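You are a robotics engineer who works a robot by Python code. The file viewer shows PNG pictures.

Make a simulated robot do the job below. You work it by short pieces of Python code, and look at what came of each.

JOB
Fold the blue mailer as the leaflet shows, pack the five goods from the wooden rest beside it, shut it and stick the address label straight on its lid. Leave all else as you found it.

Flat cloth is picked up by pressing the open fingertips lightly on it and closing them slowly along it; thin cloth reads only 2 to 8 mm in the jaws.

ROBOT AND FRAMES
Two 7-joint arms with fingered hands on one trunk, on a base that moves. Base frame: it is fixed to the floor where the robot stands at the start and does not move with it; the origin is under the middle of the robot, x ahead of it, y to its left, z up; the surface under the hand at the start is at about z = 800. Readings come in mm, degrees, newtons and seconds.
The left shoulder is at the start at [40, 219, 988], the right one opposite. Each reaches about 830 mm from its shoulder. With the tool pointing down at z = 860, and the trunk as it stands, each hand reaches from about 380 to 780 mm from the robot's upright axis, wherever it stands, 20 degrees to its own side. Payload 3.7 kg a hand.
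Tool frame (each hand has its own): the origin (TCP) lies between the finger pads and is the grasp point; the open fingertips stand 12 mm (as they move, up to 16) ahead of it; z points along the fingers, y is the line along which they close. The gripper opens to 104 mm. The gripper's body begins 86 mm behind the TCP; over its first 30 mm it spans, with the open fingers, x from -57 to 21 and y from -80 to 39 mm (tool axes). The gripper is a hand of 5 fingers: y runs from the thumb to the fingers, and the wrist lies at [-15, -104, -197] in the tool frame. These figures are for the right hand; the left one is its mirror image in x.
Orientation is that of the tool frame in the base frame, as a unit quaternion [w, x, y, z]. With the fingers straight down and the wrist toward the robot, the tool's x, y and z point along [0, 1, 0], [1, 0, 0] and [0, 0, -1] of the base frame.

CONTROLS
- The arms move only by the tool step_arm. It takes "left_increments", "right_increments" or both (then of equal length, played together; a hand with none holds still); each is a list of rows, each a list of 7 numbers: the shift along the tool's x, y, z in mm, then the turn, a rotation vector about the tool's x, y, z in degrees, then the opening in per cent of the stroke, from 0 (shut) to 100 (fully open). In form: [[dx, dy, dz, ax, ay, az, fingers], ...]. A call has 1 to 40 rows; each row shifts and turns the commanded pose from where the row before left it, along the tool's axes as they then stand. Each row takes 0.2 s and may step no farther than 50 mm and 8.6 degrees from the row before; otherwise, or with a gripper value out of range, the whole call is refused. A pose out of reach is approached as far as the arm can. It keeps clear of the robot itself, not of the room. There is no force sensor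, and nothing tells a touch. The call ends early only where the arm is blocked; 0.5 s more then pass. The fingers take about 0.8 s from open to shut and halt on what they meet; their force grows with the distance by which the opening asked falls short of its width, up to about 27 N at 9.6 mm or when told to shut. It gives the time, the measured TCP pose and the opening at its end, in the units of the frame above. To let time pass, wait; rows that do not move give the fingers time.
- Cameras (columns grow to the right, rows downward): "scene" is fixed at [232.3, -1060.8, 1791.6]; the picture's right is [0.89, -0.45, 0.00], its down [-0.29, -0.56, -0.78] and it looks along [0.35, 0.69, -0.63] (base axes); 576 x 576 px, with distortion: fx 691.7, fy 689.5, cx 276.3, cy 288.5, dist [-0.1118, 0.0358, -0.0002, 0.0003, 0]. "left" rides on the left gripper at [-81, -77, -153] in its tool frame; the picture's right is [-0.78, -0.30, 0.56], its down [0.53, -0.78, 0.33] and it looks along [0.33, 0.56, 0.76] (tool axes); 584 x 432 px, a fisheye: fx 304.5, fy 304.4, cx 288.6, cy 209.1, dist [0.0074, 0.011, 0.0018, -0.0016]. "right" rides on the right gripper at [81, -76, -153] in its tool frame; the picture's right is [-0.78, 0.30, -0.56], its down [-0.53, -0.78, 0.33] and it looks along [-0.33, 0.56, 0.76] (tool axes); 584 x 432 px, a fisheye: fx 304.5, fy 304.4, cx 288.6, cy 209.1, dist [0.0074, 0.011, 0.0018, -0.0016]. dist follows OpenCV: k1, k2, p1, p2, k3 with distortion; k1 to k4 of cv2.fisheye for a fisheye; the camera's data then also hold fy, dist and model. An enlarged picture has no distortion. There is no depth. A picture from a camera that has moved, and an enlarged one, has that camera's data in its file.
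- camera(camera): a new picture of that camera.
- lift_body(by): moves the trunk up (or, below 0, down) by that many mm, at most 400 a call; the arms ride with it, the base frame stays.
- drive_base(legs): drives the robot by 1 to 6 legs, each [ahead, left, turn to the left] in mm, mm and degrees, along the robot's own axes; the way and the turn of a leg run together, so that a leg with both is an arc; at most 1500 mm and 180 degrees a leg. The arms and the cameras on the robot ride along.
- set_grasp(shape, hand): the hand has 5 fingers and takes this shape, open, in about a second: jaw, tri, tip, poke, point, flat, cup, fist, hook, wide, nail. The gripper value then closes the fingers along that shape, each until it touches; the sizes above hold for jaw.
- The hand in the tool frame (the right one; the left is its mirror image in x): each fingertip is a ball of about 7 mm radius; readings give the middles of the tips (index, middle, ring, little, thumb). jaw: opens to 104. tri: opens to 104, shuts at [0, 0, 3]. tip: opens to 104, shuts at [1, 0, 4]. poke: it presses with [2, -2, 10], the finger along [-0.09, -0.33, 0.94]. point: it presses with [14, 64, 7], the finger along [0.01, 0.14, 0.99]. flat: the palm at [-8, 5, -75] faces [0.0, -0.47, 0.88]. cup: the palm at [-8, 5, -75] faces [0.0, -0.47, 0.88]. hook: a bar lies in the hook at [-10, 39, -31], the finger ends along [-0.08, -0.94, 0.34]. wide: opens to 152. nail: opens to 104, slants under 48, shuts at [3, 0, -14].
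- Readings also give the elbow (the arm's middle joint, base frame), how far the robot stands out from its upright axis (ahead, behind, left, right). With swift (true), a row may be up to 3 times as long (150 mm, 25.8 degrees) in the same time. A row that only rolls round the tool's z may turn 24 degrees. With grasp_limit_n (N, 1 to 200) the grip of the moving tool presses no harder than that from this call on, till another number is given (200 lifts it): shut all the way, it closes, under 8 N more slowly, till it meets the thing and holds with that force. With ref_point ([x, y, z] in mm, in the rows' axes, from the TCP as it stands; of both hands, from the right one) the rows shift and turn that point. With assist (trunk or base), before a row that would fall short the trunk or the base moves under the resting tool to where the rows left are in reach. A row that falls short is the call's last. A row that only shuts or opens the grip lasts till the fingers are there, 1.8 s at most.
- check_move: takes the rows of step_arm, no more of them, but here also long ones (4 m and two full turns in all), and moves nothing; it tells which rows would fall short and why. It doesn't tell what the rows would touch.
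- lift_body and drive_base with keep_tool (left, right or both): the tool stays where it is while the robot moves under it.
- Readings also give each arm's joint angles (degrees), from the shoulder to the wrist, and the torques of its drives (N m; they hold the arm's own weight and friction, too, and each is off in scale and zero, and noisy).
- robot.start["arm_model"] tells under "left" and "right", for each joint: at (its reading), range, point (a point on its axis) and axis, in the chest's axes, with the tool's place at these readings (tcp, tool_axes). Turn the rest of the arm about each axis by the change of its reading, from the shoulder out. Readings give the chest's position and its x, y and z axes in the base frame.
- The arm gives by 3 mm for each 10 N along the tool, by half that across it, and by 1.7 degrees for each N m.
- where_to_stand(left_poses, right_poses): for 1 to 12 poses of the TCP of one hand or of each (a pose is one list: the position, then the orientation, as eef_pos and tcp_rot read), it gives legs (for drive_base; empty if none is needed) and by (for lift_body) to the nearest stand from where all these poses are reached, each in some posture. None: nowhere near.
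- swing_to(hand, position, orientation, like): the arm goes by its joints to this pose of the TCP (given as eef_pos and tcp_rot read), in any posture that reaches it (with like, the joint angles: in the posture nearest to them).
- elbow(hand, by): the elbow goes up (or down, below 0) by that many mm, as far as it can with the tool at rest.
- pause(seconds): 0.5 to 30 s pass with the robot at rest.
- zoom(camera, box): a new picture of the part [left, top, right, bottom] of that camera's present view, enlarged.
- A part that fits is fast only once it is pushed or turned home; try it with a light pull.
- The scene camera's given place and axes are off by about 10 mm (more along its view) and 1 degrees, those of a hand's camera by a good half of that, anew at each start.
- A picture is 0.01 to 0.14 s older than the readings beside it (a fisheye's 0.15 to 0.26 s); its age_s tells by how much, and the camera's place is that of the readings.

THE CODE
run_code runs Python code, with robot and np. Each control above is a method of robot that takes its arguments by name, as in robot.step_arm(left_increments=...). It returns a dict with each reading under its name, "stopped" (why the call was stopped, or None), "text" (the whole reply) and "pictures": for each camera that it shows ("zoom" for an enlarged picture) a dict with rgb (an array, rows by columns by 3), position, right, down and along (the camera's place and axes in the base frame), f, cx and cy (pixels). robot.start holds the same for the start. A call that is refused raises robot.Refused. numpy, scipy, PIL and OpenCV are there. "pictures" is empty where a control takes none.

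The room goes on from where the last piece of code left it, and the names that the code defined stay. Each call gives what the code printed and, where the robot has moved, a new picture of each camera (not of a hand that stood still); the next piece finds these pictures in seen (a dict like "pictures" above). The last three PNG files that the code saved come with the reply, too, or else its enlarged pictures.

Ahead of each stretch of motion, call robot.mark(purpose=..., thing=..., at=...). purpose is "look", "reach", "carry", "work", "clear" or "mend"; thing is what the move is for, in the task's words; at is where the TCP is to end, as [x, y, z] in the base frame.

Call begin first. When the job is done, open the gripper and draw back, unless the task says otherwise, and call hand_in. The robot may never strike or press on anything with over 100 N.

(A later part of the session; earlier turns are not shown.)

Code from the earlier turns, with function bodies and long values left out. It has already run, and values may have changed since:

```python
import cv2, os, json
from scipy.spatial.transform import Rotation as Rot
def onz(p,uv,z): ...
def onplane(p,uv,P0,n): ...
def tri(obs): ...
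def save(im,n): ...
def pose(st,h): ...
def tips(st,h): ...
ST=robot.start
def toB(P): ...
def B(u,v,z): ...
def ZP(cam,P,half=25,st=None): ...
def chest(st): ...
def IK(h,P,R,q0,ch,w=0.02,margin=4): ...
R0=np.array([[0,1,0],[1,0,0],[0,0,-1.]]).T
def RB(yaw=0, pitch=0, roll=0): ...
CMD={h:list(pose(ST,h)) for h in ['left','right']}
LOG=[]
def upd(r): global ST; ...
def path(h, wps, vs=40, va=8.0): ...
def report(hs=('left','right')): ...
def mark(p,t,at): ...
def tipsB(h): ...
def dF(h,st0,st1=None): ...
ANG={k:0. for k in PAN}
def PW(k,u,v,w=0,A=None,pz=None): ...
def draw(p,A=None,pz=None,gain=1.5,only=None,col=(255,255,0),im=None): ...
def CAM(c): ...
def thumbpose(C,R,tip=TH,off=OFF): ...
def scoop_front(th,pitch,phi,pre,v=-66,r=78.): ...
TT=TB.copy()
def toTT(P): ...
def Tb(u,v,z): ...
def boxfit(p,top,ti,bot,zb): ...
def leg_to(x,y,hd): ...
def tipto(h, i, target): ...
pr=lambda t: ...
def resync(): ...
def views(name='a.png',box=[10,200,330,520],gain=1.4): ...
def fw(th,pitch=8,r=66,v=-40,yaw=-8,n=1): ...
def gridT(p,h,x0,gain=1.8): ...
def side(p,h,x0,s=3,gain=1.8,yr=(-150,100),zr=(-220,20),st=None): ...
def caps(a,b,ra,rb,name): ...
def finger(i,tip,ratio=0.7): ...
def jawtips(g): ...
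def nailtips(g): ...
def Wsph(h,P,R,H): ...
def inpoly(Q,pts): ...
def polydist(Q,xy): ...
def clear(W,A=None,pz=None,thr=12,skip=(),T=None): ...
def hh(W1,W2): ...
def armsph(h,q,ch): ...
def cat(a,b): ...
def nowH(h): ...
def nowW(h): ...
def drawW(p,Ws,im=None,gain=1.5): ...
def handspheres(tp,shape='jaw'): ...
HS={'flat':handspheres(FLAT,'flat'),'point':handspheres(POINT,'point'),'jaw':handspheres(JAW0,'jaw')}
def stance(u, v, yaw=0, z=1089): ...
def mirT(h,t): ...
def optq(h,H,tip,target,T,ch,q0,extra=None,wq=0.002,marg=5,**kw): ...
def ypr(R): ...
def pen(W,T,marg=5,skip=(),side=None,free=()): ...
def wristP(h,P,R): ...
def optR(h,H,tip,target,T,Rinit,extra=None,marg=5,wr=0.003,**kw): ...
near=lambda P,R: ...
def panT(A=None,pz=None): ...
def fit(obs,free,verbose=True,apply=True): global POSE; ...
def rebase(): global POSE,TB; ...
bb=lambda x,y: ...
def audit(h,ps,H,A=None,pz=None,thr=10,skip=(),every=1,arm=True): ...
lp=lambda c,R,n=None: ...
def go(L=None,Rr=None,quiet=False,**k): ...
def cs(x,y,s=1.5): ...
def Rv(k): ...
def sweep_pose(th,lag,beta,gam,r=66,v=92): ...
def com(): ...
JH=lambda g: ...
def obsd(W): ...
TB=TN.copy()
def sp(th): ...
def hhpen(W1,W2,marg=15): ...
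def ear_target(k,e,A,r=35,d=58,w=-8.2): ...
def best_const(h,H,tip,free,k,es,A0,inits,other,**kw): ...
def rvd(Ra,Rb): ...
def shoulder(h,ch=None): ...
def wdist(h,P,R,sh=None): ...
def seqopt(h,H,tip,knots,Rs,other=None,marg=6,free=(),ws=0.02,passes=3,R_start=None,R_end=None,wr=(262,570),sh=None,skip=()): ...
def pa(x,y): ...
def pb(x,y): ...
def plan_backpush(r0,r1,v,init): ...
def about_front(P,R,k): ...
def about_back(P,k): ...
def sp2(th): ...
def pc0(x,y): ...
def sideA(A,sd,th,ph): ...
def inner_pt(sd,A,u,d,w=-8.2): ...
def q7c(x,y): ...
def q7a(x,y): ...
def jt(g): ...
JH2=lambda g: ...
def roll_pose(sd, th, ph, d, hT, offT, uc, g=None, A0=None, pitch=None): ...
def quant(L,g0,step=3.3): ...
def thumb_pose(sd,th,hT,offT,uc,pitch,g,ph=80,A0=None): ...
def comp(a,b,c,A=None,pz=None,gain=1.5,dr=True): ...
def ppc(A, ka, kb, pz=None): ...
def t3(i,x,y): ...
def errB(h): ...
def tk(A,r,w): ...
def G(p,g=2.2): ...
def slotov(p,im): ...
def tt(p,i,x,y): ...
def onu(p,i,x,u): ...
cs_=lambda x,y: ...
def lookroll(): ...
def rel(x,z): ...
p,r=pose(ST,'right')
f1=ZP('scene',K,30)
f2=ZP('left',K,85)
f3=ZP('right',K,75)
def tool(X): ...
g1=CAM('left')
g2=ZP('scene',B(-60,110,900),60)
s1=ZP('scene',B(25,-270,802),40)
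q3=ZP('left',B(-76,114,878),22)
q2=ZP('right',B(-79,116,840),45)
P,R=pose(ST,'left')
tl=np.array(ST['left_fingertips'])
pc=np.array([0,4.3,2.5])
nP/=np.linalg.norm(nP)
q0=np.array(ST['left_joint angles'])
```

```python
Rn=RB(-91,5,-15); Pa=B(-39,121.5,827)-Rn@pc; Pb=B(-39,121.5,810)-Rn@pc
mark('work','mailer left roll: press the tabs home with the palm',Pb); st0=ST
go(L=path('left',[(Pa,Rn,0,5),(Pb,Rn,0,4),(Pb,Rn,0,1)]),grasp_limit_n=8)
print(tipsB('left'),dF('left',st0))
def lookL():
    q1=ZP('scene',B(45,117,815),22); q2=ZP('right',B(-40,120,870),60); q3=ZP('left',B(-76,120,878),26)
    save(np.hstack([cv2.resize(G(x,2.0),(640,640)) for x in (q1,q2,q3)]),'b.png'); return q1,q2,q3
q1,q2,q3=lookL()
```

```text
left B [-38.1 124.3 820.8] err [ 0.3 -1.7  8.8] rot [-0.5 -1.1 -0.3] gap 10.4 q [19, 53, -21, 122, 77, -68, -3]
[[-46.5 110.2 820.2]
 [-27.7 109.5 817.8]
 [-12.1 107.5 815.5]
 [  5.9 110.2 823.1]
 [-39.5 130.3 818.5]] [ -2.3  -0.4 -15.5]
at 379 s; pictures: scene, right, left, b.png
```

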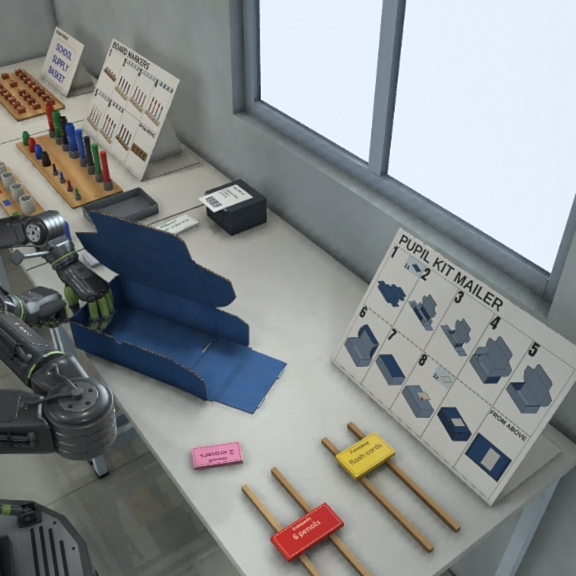

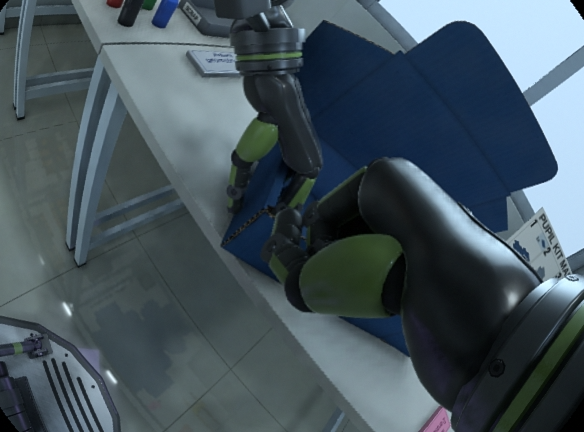

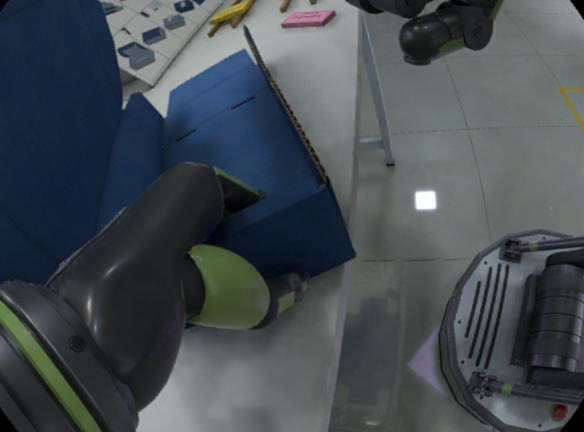

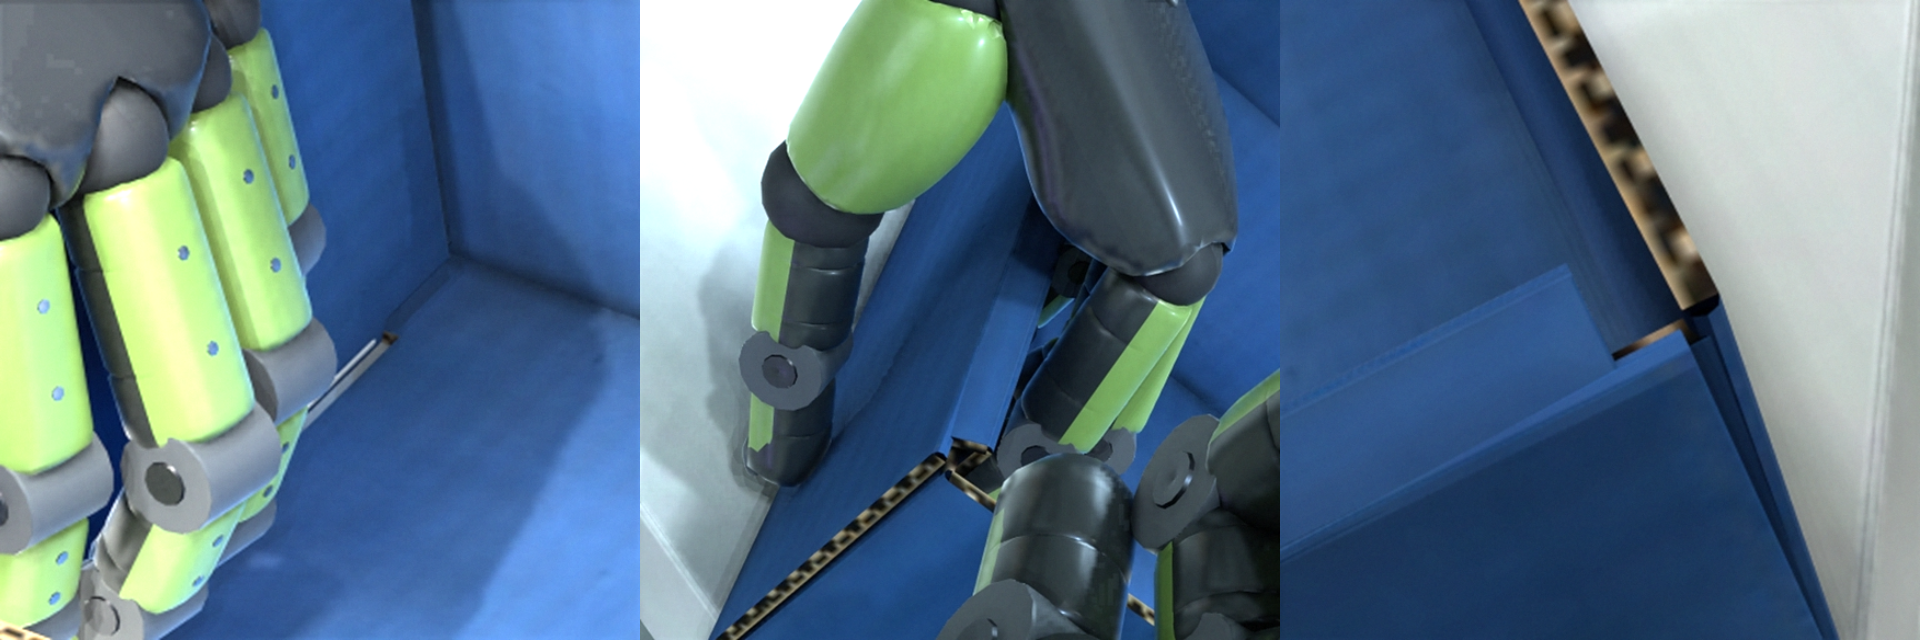

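```python
Pb=B(-39,121.5,800)-Rn@pc
mark('work','mailer left roll: press the tabs home with the palm',Pb)
go(L=path('left',[(Pb,Rn,0,3),(Pb,Rn,0,2)]))
print(tipsB('left'),dF('left',st0))
q1,q2,q3=lookL()
```

```text
left B [-36.1 123.4 816.1] err [ 2.3 -2.6 14.1] rot [-0.7 -2.4 -0.4] gap 9.6 q [18, 53, -21, 122, 76, -68, -4]
[[-43.6 109.2 815.2]
 [-26.3 107.  812.6]
 [-10.  106.5 811.5]
 [  8.2 109.4 819.9]
 [-38.7 129.3 813.3]] [ -5.1  -1.8 -24.9]
at 380 s; pictures: scene, left, b.png
```

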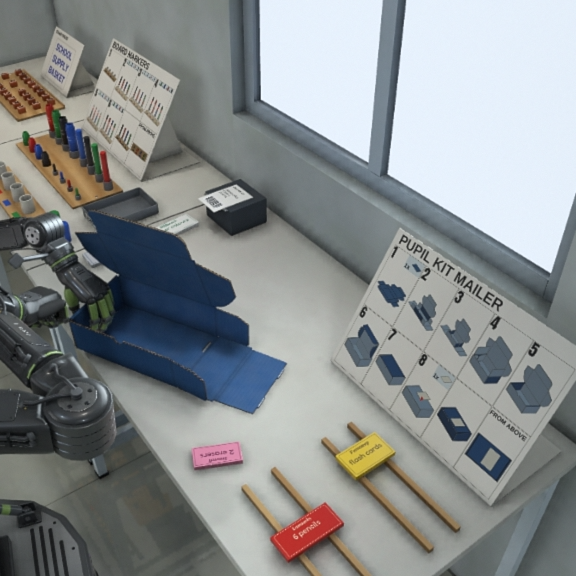

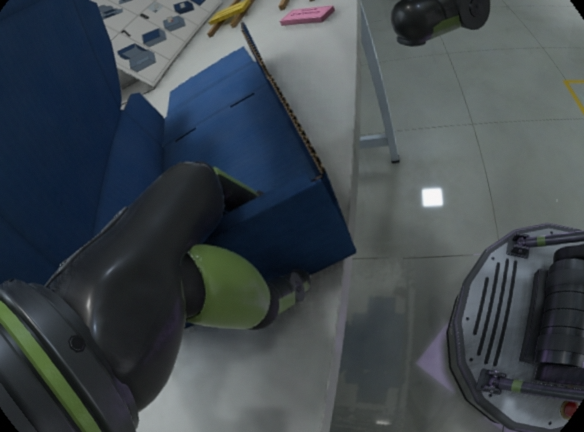

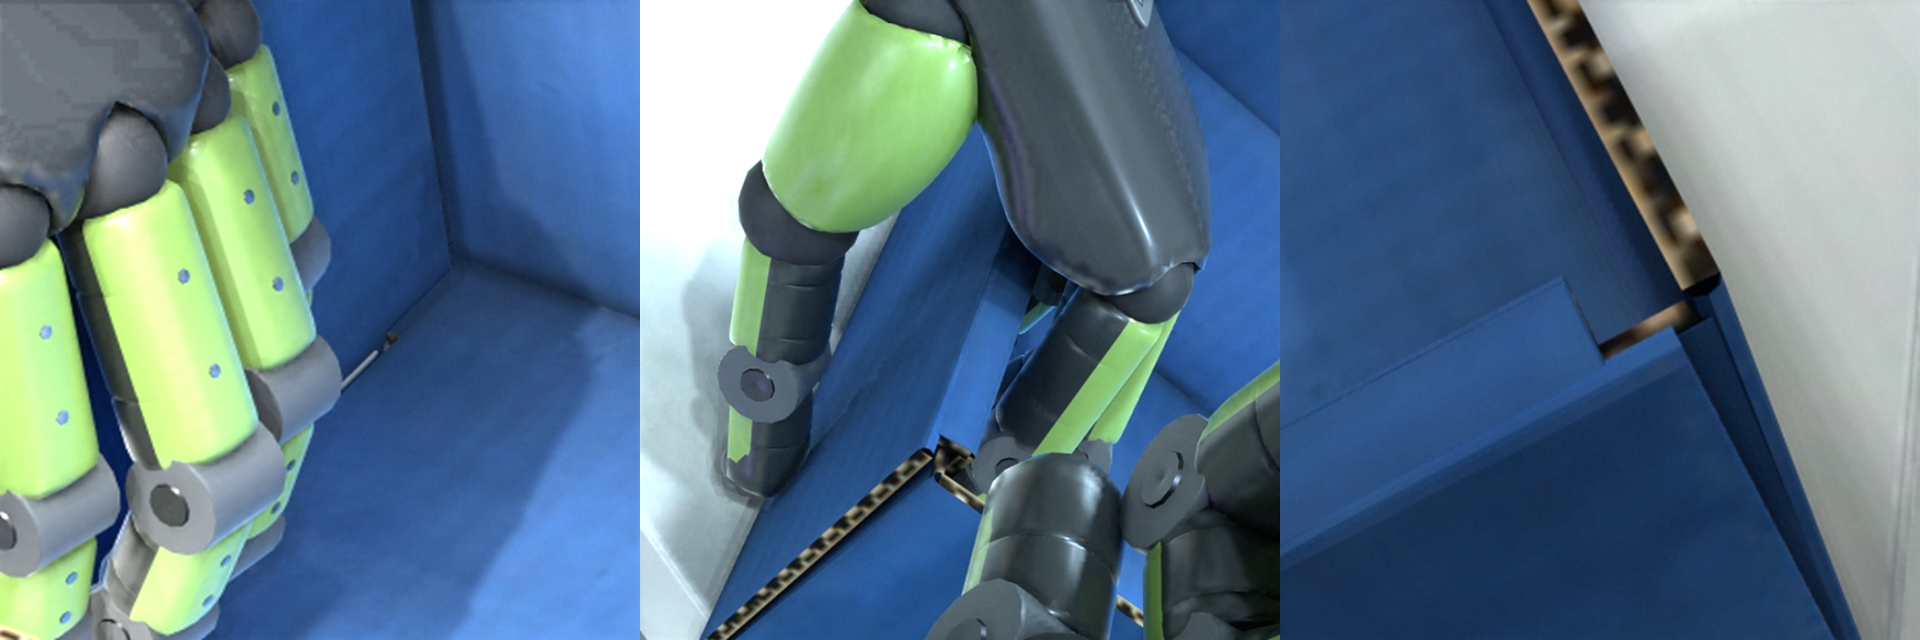

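```python
def lookL2():
    q1=ZP('scene',B(55,117,806),12); q2=ZP('right',B(-77,120,879),14)
    save(np.hstack([cv2.resize(G(x,2.3),(900,900),interpolation=cv2.INTER_CUBIC) for x in (q1,q2)]),'b.png'); return q1,q2
q1,q2=lookL2()
```

```text
at 380 s; pictures: b.png
```

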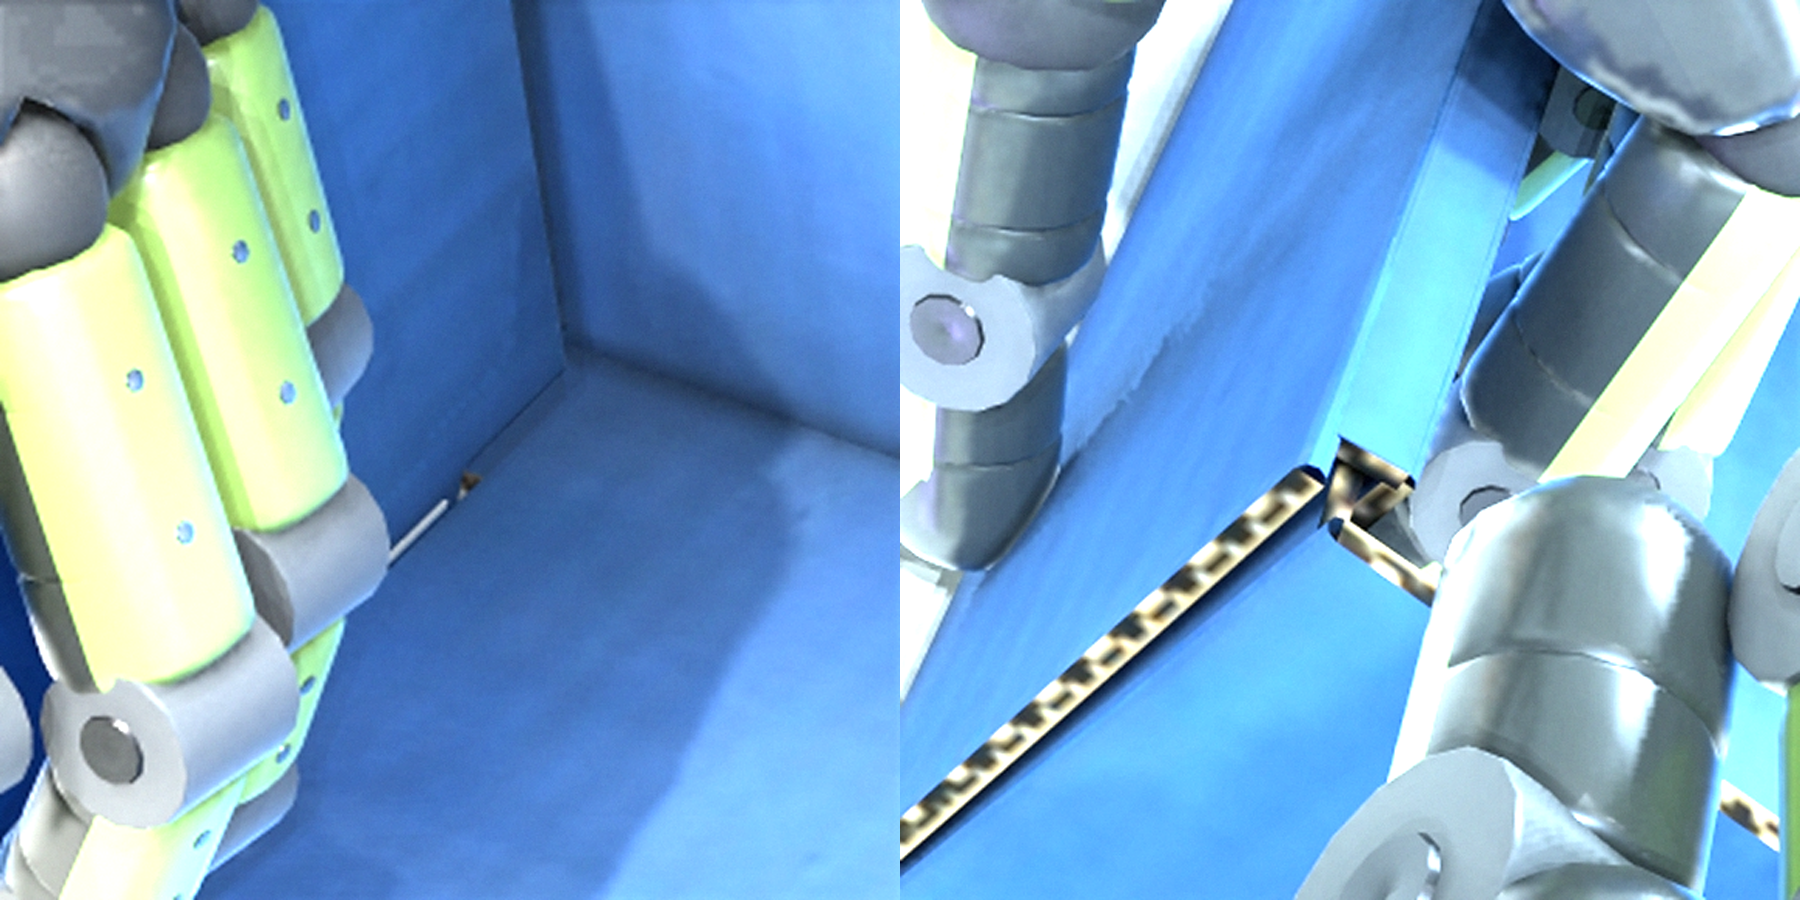

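```python
def t9(p,i,x,y): s=p['rgb'].shape[0]/900; return [(x-900*i+0.5)*s-0.5,(y+0.5)*s-0.5]
U=TB[:3,0]
def onu9(p,i,x,u): return toB(onplane(p,t9(p,i,*x),B(u,0,800),U))[1:].round(1).tolist()
print('strip top',[onu9(q2,1,x,-77) for x in [(1340,436),(1409,475)]],'bottom',[onu9(q2,1,x,-77) for x in [(1337,456),(1405,491)]])
print('front top',[onu9(q2,1,x,-80.5) for x in [(1334,538),(1428,602),(1779,848)]],'outer',[onu9(q2,1,x,-80.5) for x in [(1303,467),(1322,486)]])
S0=onz(q1,t9(q1,0,482,480),802.4); print(toB(S0))
for z in (801.5,802,802.5,803,803.5,804,804.5,805): print(z,(toB(onz(q1,t9(q1,0,445,501),z))-toB(S0))[:2]+[58.3,115.3],(toB(onz(q1,t9(q1,0,566,367),z))-toB(S0))[:2]+[58.3,115.3])
```

```text
strip top [[121.6, 879.3], [115.6, 880.2]] bottom [[120.5, 877.5], [114.8, 878.6]]
front top [[117.0, 873.7], [108.0, 873.8], [72.2, 873.9]] outer [[122.9, 877.9], [120.8, 877.4]]
[ 57.7 115.  802.4]
801.5 [ 55.1 117.3] [ 76.  118.8]
802 [ 54.6 116.9] [ 75.6 118.4]
802.5 [ 54.2 116.5] [ 75.2 118. ]
803 [ 53.8 116.1] [ 74.7 117.5]
803.5 [ 53.3 115.7] [ 74.3 117.1]
804 [ 52.9 115.3] [ 73.8 116.7]
804.5 [ 52.5 114.9] [ 73.4 116.3]
805 [ 52.  114.5] [ 72.9 115.9]
at 380 s; pictures: none, as the robot has not moved
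```

```python
Pb=B(-39.5,121.5,792)-Rn@pc
mark('work','mailer left roll: press the tabs home with the palm',Pb)
go(L=path('left',[(Pb,Rn,0,2),(Pb,Rn,0,1)]))
print(tipsB('left'),dF('left',st0))
upd(robot.pause(seconds=12)); report(['left'])
q1,q2=lookL2()
```

```text
left B [-36.2 124.1 814.9] err [ 2.7 -1.9 20.9] rot [-1.5 -3.2 -0.4] gap 10.7 q [18, 52, -21, 122, 75, -67, -4]
[[-42.8 110.6 813.6]
 [-25.9 109.8 812. ]
 [ -9.8 108.6 811.6]
 [  9.4 110.9 818.9]
 [-38.9 131.1 812.3]] [ -5.9  -2.8 -36.2]
left B [-36.1 124.  814.8] err [ 2.7 -1.9 20.8] rot [-1.5 -3.2 -0.4] gap 10.8 q [18, 52, -21, 122, 75, -67, -4]
at 393 s; pictures: scene, b.png
```

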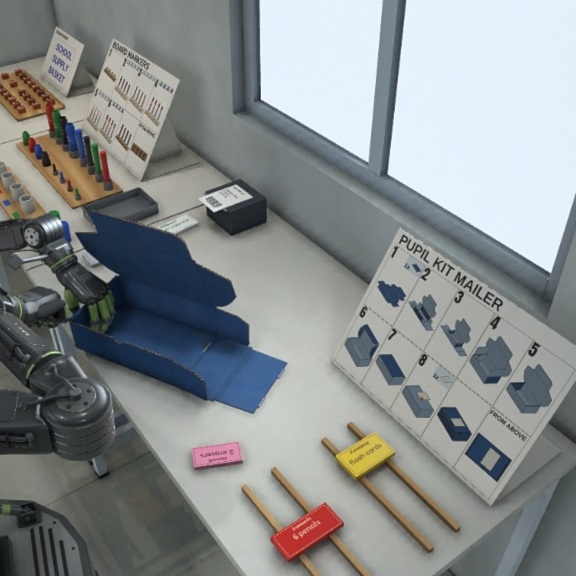

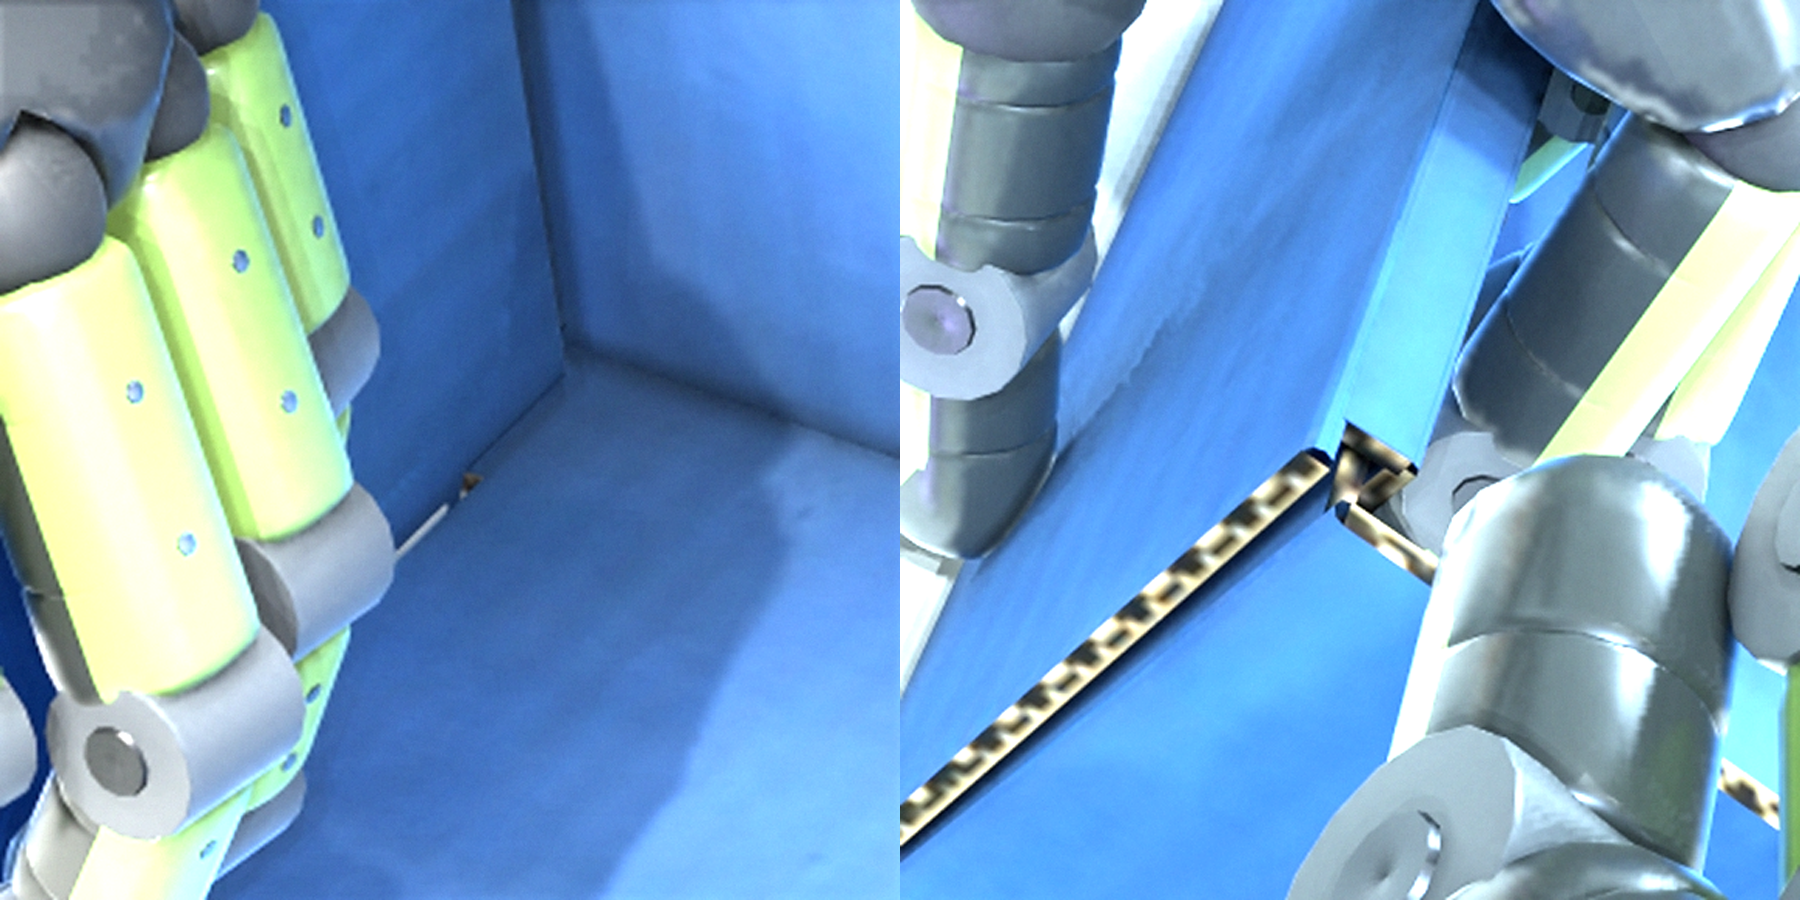

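```python
Pc=B(-38,121,832)-Rn@pc
mark('work','mailer left inner wall: light test of the tabs',Pc)
go(L=path('left',[(Pb,Rn,14,1),(Pb+[0,0,20],Rn,16,2),(Pc,Rn,28,2)]),grasp_limit_n=200)
print(tipsB('left'))
q1,q2=lookL2()
```

```text
left B [-38.8 124.6 832.7] err [-1.5 -0.9 -1.3] rot [ 0.2 -0.1 -0.1] gap 29.1 q [21, 53, -21, 123, 79, -70, -1]
[[-45.7 103.2 832.6]
 [-28.8 103.6 827.6]
 [-12.1 102.4 827. ]
 [  4.6 101.1 835.7]
 [-40.1 146.5 828.2]]
at 394 s; pictures: scene, right, left, b.png
```

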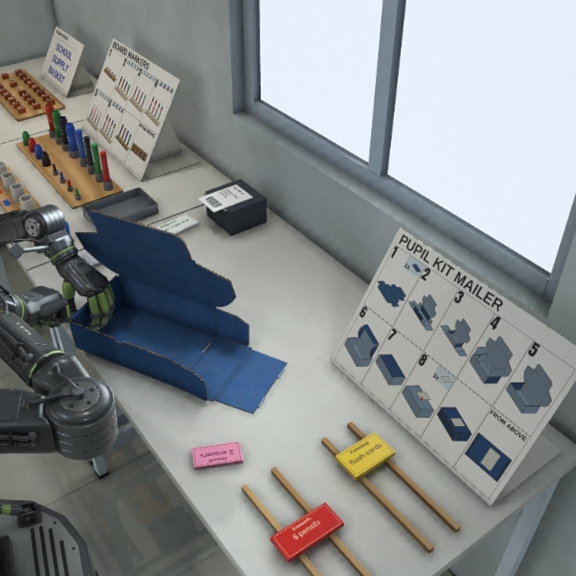

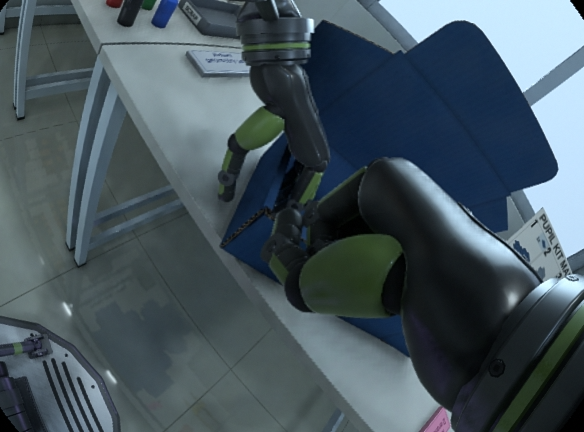

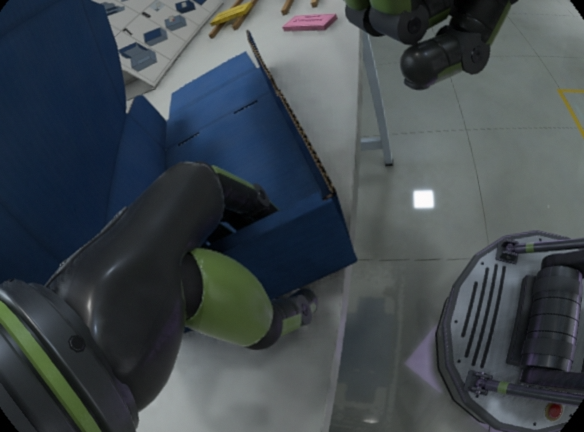

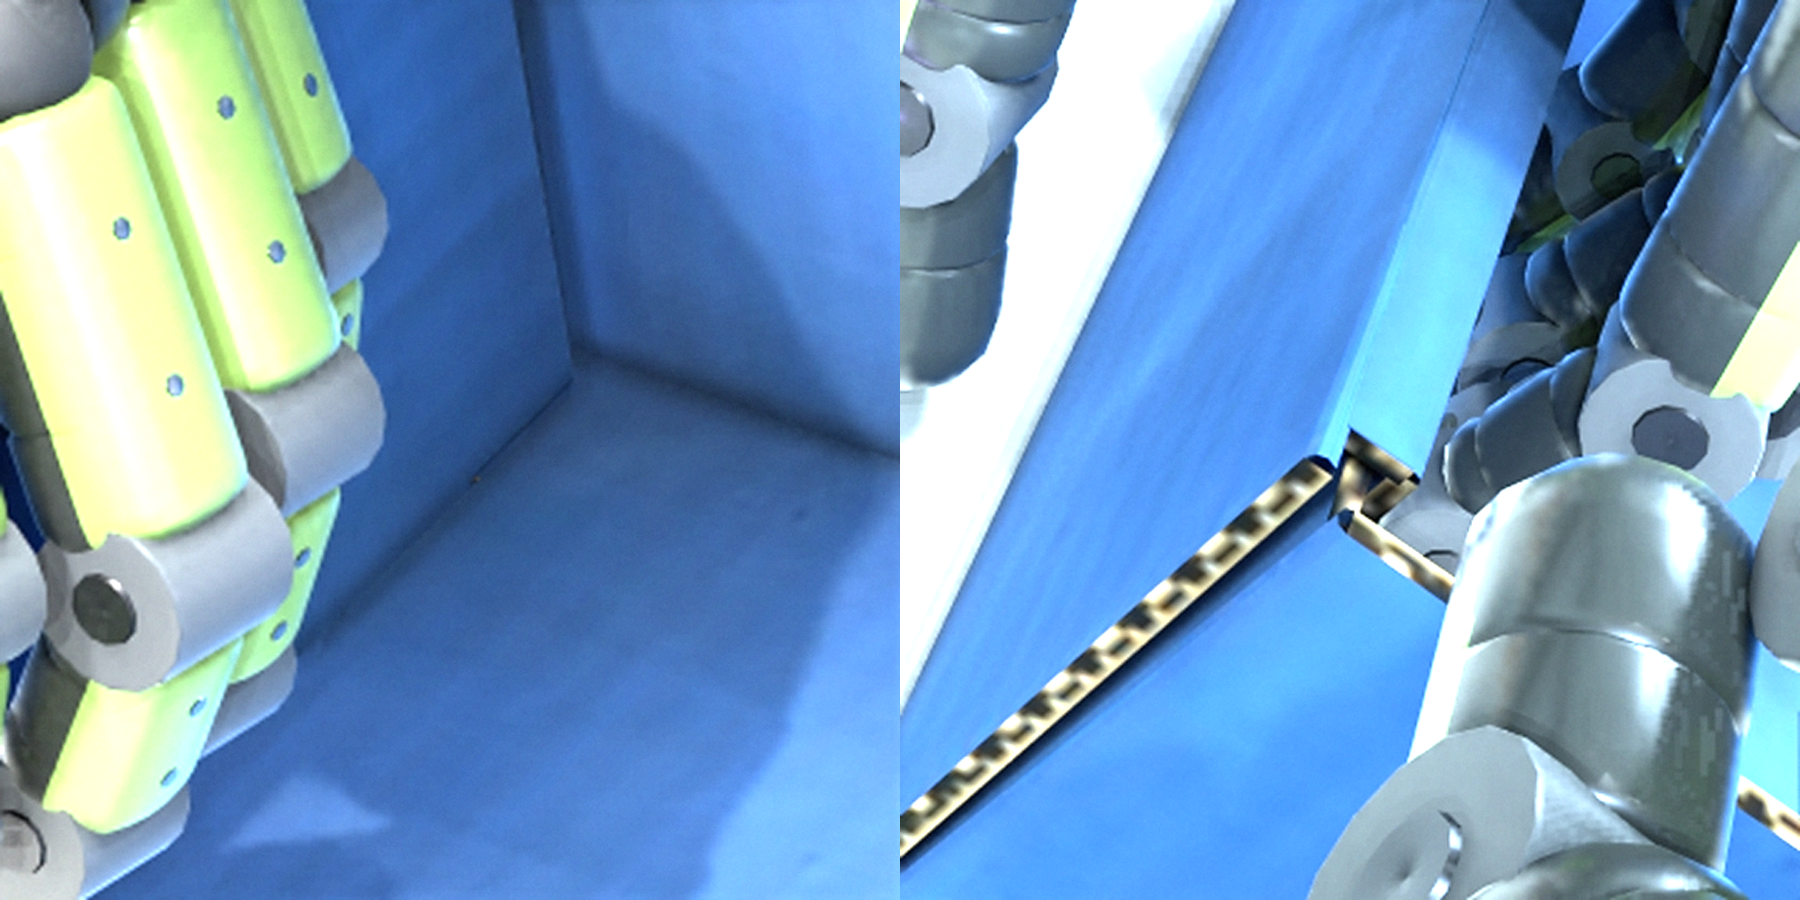

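```python
ANG.update(oL=90,sL=88,iL=92)
def yprT(R):
    M=TT[:3,:3].T@R@R0.T; a=Rot.from_matrix(M).as_euler('ZXY',degrees=True); return np.round([a[0],-a[2],a[1]]).astype(int).tolist()
print(toTT(B(0,0,800)),yprT(RB()))
for i,s in enumerate(LOG):
    if s['t']>215 and s['t']<360:
        p,R=pose(s,'left'); pr,Rr_=pose(s,'right'); x,y,hd=s['robot x, y, heading']
        print(i,round(s['t']),s['left_shape'],round(s['left_finger_gap']),'idx',toTT(tips(s,'left')[0]).round(0),yprT(R),'| R',toTT(pr).round(0),yprT(Rr_),'| base',toTT(np.array([x,y,0]))[:2].round(0),round(hd-9.25),round(s['chest position'][2]))
```

```text
[-74.5  16.3 800. ] [28, 0, 0]
59 220 point 0 idx [-50. 201. 822.] [-75, -3, 17] | R [-163.  -19.  840.] [20, -1, 1] | base [-579.   49.] -15 1092
60 222 point 0 idx [ -0. 295. 813.] [-109, 9, 28] | R [-163.  -19.  840.] [20, -1, 1] | base [-579.   49.] -15 1092
61 223 point 0 idx [  1. 295. 840.] [-108, 9, 28] | R [-163.  -19.  840.] [20, -1, 1] | base [-579.   49.] -15 1092
62 224 flat 96 idx [-17. 272. 863.] [-109, 9, 28] | R [-163.  -19.  840.] [20, -1, 1] | base [-579.   49.] -15 1092
63 228 flat 0 idx [-34. 121. 852.] [-155, -33, 67] | R [-163.  -19.  840.] [20, -1, 1] | base [-579.   49.] -15 1091
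64 229 flat 96 idx [-53. 113. 853.] [159, -83, 63] | R [-162.  -19.  844.] [20, -1, 1] | base [-579.   49.] -15 1091
65 231 flat 96 idx [-72. 113. 837.] [152, -91, 59] | R [-167.  -20.  839.] [20, -1, 1] | base [-579.   49.] -15 1091
66 232 flat 96 idx [-73. 111. 835.] [145, -101, 52] | R [-167.  -20.  838.] [20, -1, 1] | base [-579.   49.] -15 1092
67 234 flat 0 idx [-74. 111. 835.] [145, -101, 52] | R [-178.  -24.  838.] [21, 16, 1] | base [-579.   49.] -15 1093
68 235 flat 0 idx [-75. 109. 835.] [144, -101, 52] | R [-178.  -23.  838.] [21, 16, 1] | base [-579.   49.] -15 1093
69 260 flat 0 idx [-74. 106. 832.] [145, -101, 53] | R [-179.  -26.  838.] [20, 17, 0] | base [-579.   49.] -15 1093
70 262 flat 96 idx [-43. 140. 847.] [-108, 12, 53] | R [-177.  -24.  838.] [20, 17, 1] | base [-579.   49.] -15 1093
71 264 flat 96 idx [-51. 214. 883.] [-107, 15, 39] | R [-177.  -24.  838.] [20, 17, 1] | base [-579.   49.] -15 1093
72 265 point 0 idx [-24. 233. 855.] [-107, 15, 40] | R [-177.  -24.  838.] [20, 17, 1] | base [-579.   49.] -15 1093
73 268 point 0 idx [-86.  94. 819.] [-73, 19, 28] | R [-177.  -24.  837.] [20, 17, 1] | base [-579.   49.] -15 1092
74 282 point 0 idx [-84.  95. 818.] [-73, 19, 28] | R [-177.  -24.  836.] [20, 17, 1] | base [-579.   49.] -15 1092
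75 284 point 96 idx [-109.  157.  834.] [-90, 19, 23] | R [-177.  -24.  836.] [20, 17, 1] | base [-579.   49.] -15 1092
76 286 point 96 idx [-40. 133. 857.] [-102, 28, -1] | R [-165.  -20.  838.] [20, 0, 2] | base [-579.   49.] -15 1093
77 288 point 0 idx [-40. 133. 859.] [-102, 28, -2] | R [-165.  -20.  838.] [20, 0, 2] | base [-579.   49.] -15 1093
78 292 point 0 idx [-235.  282.  800.] [-45, 49, 13] | R [-166.  -21.  837.] [20, 0, 2] | base [-579.   49.] -15 1091
79 296 point 0 idx [-158.  168.  929.] [-73, 50, 0] | R [-166.  -21.  837.] [20, 0, 2] | base [-579.   49.] -15 1092
80 297 jaw 99 idx [-151.  169.  922.] [-73, 50, 0] | R [-166.  -21.  837.] [20, 0, 2] | base [-579.   49.] -15 1092
81 300 jaw 61 idx [-128.   66.  893.] [-73, 28, 0] | R [-163.  -20.  837.] [20, -5, 2] | base [-579.   49.] -15 1092
82 302 jaw 48 idx [-129.   71.  861.] [-73, 7, 1] | R [-163.  -20.  837.] [19, -5, 2] | base [-579.   49.] -15 1093
83 307 jaw 104 idx [ -86.  231. 1041.] [-80, 48, 3] | R [-163.  -20.  836.] [20, -6, 2] | base [-579.   49.] -15 1092
84 311 jaw 98 idx [-166.   78. 1014.] [-85, 30, -2] | R [-161.  -20.  835.] [20, -5, 2] | base [-579.   49.] -15 1092
85 321 jaw 95 idx [-164.   77. 1015.] [-84, 29, -3] | R [-161.  -21.  835.] [20, -5, 2] | base [-579.   49.] -15 1092
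86 326 jaw 98 idx [ -87.   98. 1060.] [-100, 35, -2] | R [-162.  -20.  835.] [20, -5, 2] | base [-579.   49.] -15 1091
87 331 jaw 75 idx [-209.  155.  909.] [-64, 82, 0] | R [-158.  -18.  835.] [24, -4, 1] | base [-579.   49.] -15 1090
88 334 jaw 56 idx [-157.   70.  891.] [-65, 28, 0] | R [-156.  -17.  834.] [24, -8, 0] | base [-579.   49.] -15 1091
89 336 jaw 43 idx [-159.   75.  864.] [-65, 14, 0] | R [-156.  -17.  834.] [24, -8, 0] | base [-579.   49.] -15 1091
90 337 jaw 37 idx [-160.   79.  854.] [-65, 9, 0] | R [-157.  -16.  835.] [24, -8, 0] | base [-579.   49.] -15 1091
91 338 jaw 34 idx [-162.   83.  851.] [-65, 5, 1] | R [-156.  -16.  834.] [24, -8, 0] | base [-579.   49.] -15 1091
92 342 jaw 41 idx [-158.   72.  861.] [-65, 14, 0] | R [-156.  -25.  914.] [25, 4, 0] | base [-579.   49.] -15 1094
93 345 jaw 42 idx [-158.   72.  862.] [-65, 14, 0] | R [-105.   -2. 1064.] [25, 30, 0] | base [-579.   49.] -15 1090
94 349 jaw 40 idx [-159.   72.  860.] [-65, 14, 0] | R [-161.  -30.  913.] [25, 8, 0] | base [-579.   49.] -15 1092
95 352 jaw 42 idx [-159.   72.  860.] [-65, 14, 0] | R [-162.  -30.  844.] [25, 9, 0] | base [-579.   49.] -15 1092
96 353 jaw 40 idx [-159.   72.  861.] [-65, 14, 0] | R [-155.  -28.  843.] [26, 0, 0] | base [-579.   49.] -15 1093
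97 355 jaw 33 idx [-161.   80.  845.] [-65, 4, 0] | R [-155.  -28.  842.] [26, 0, 0] | base [-579.   49.] -15 1093
98 356 jaw 21 idx [-167.   95.  841.] [-65, 4, 0] | R [-154.  -29.  843.] [26, 0, -1] | base [-579.   49.] -15 1094
99 357 jaw 16 idx [-170.   98.  839.] [-65, 1, 0] | R [-154.  -29.  843.] [26, 0, 0] | base [-579.   49.] -15 1094
100 358 jaw 16 idx [-170.   98.  837.] [-64, -5, 1] | R [-154.  -28.  842.] [26, 0, 0] | base [-579.   49.] -15 1093
at 394 s; pictures: none, as the robot has not moved
```

```python
print(ST['right_fingertips'])
c_,r_,n_=HS['point']; m=np.array([not (s.startswith('index') or s.startswith('thumb')) for s in n_])
S=caps([9,27,-76],[6,31,-29],9.5,8.5,'index1')+caps([6,31,-29],[6,6.5,-26],8.5,8,'index2')+caps([5,-24,-98],[30,-15,-62],15,12,'thumb0')+caps([30,-15,-62],[31,6,-32],10,9,'thumb1')+caps([31,6,-32],[22,21,-17],9,7.5,'thumb2')
HS['fist']=(np.r_[c_[m],[s[0] for s in S]],np.r_[r_[m],[s[1] for s in S]],np.r_[n_[m],[s[2] for s in S]])
K=np.array([10,26,-13.]); WL=cat(Wsph('left',B(-39,121.5,812)-Rn@pc,Rn,nowH('left')),armsph('left',np.array(ST['left_joint angles']),chest(ST)))
def lidpose(al,off=0,l=122,v=15):
    R=RB(-5,np.clip(58+0.55*(al-21),20,70),0); a=np.radians(al)
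    X=B(79.5-l*np.sin(a)-(1+off)*np.cos(a),v,880+l*np.cos(a)-(1+off)*np.sin(a)); return X-R@K,R,100
P,R=CMD['right']; print(toB(P),ypr(R))
Lp=path('right',[(B(-90,55,965),RB(-2,38,0),100),lidpose(21,12)]+[lidpose(al)+(1,) for al in range(15,-47,-10)])
As=[dict(ANG)]*(len(Lp)-7)+[dict(ANG,lid=al) for al in range(15,-47,-10)]
audit('right',Lp,HS['fist'],A=As,thr=8); print([hh(Wsph('right',p,r,HS['fist']),WL)[0] for p,r,g in Lp])
```

```text
[[5.7, -5.3, -58.6], [-10.0, -7.3, -57.4], [-24.6, -9.5, -62.4], [-37.1, -9.6, -66.8], [20.3, 18.4, -19.0]]
[-143.1  105.8  910. ] [2, 12, 0]
0 ik 0 [84, 20, -89, 137, 32, -79, 77] []
1 ik 0 [83, 22, -89, 138, 24, -76, 78] []
2 ik 0 [81, 25, -89, 138, 16, -74, 79] []
3 ik 0 [79, 27, -89, 137, 8, -71, 80] []
4 ik 0 [76, 26, -90, 132, -1, -66, 81] []
5 ik 0 [73, 26, -90, 126, -9, -61, 84] []
6 ik 0 [70, 24, -90, 120, -18, -56, 87] []
7 ik 0 [67, 22, -89, 113, -27, -52, 92] []
8 ik 0 [72, 19, -88, 109, -19, -51, 90] [('lid', 'thumb2', -2.2), ('tuck', 'middle1', 5.7)]
9 ik 0 [77, 16, -89, 105, -7, -50, 86] [('lid', 'thumb2', -2.2), ('tuck', 'middle1', 8.0)]
10 ik 0 [82, 13, -90, 99, 4, -49, 83] [('lid', 'thumb2', -2.3)]
11 ik 0 [86, 9, -91, 93, 15, -47, 78] [('lid', 'thumb2', -2.3)]
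12 ik 0 [90, 5, -93, 85, 26, -44, 73] [('lid', 'thumb2', -2.4)]
13 ik 0 [92, 1, -94, 77, 38, -42, 65] [('lid', 'thumb2', -2.4)]
14 ik 0 [93, -4, -94, 67, 50, -42, 55] [('lid', 'thumb2', -2.5)]
[80.3, 79.7, 84.0, 92.4, 85.9, 82.2, 82.5, 82.7, 89.3, 84.2, 85.0, 90.9, 95.6, 89.4, 86.4]
at 394 s; pictures: none, as the robot has not moved
```

```python
Ph=B(-38.5,121,807)-Rn@pc
mark('reach','mailer lid',Lp[7][0])
go(L=path('left',[(Ph,Rn,14,4)]),Rr=Lp[:8])
mark('work','mailer lid: open it upright',Lp[-1][0])
go(Rr=Lp[8:]); upd(robot.pause(seconds=3))
a,b,c=views(box=[30,150,350,470])
q1,q2=lookL2()
```

```text
left B [-36.8 121.7 816.5] err [ 1.1 -3.8  7.5] rot [-1.1 -1.5 -0.3] gap 15.7 q [18, 53, -21, 122, 76, -67, -3]
right B [ 19.2   5.2 961. ] err [-0.8 -0.1  0.7] rot [-0.1  0.1  0.2] gap 96.1 q [68, 22, -88, 113, -26, -51, 91]
right B [144.4   7.1 947.3] err [-0.5  0.4  2. ] rot [-0.  -0.2  0.1] gap 96.1 q [94, -4, -97, 68, 51, -40, 57]
at 401 s; pictures: scene, right, left, a.png, b.png
```

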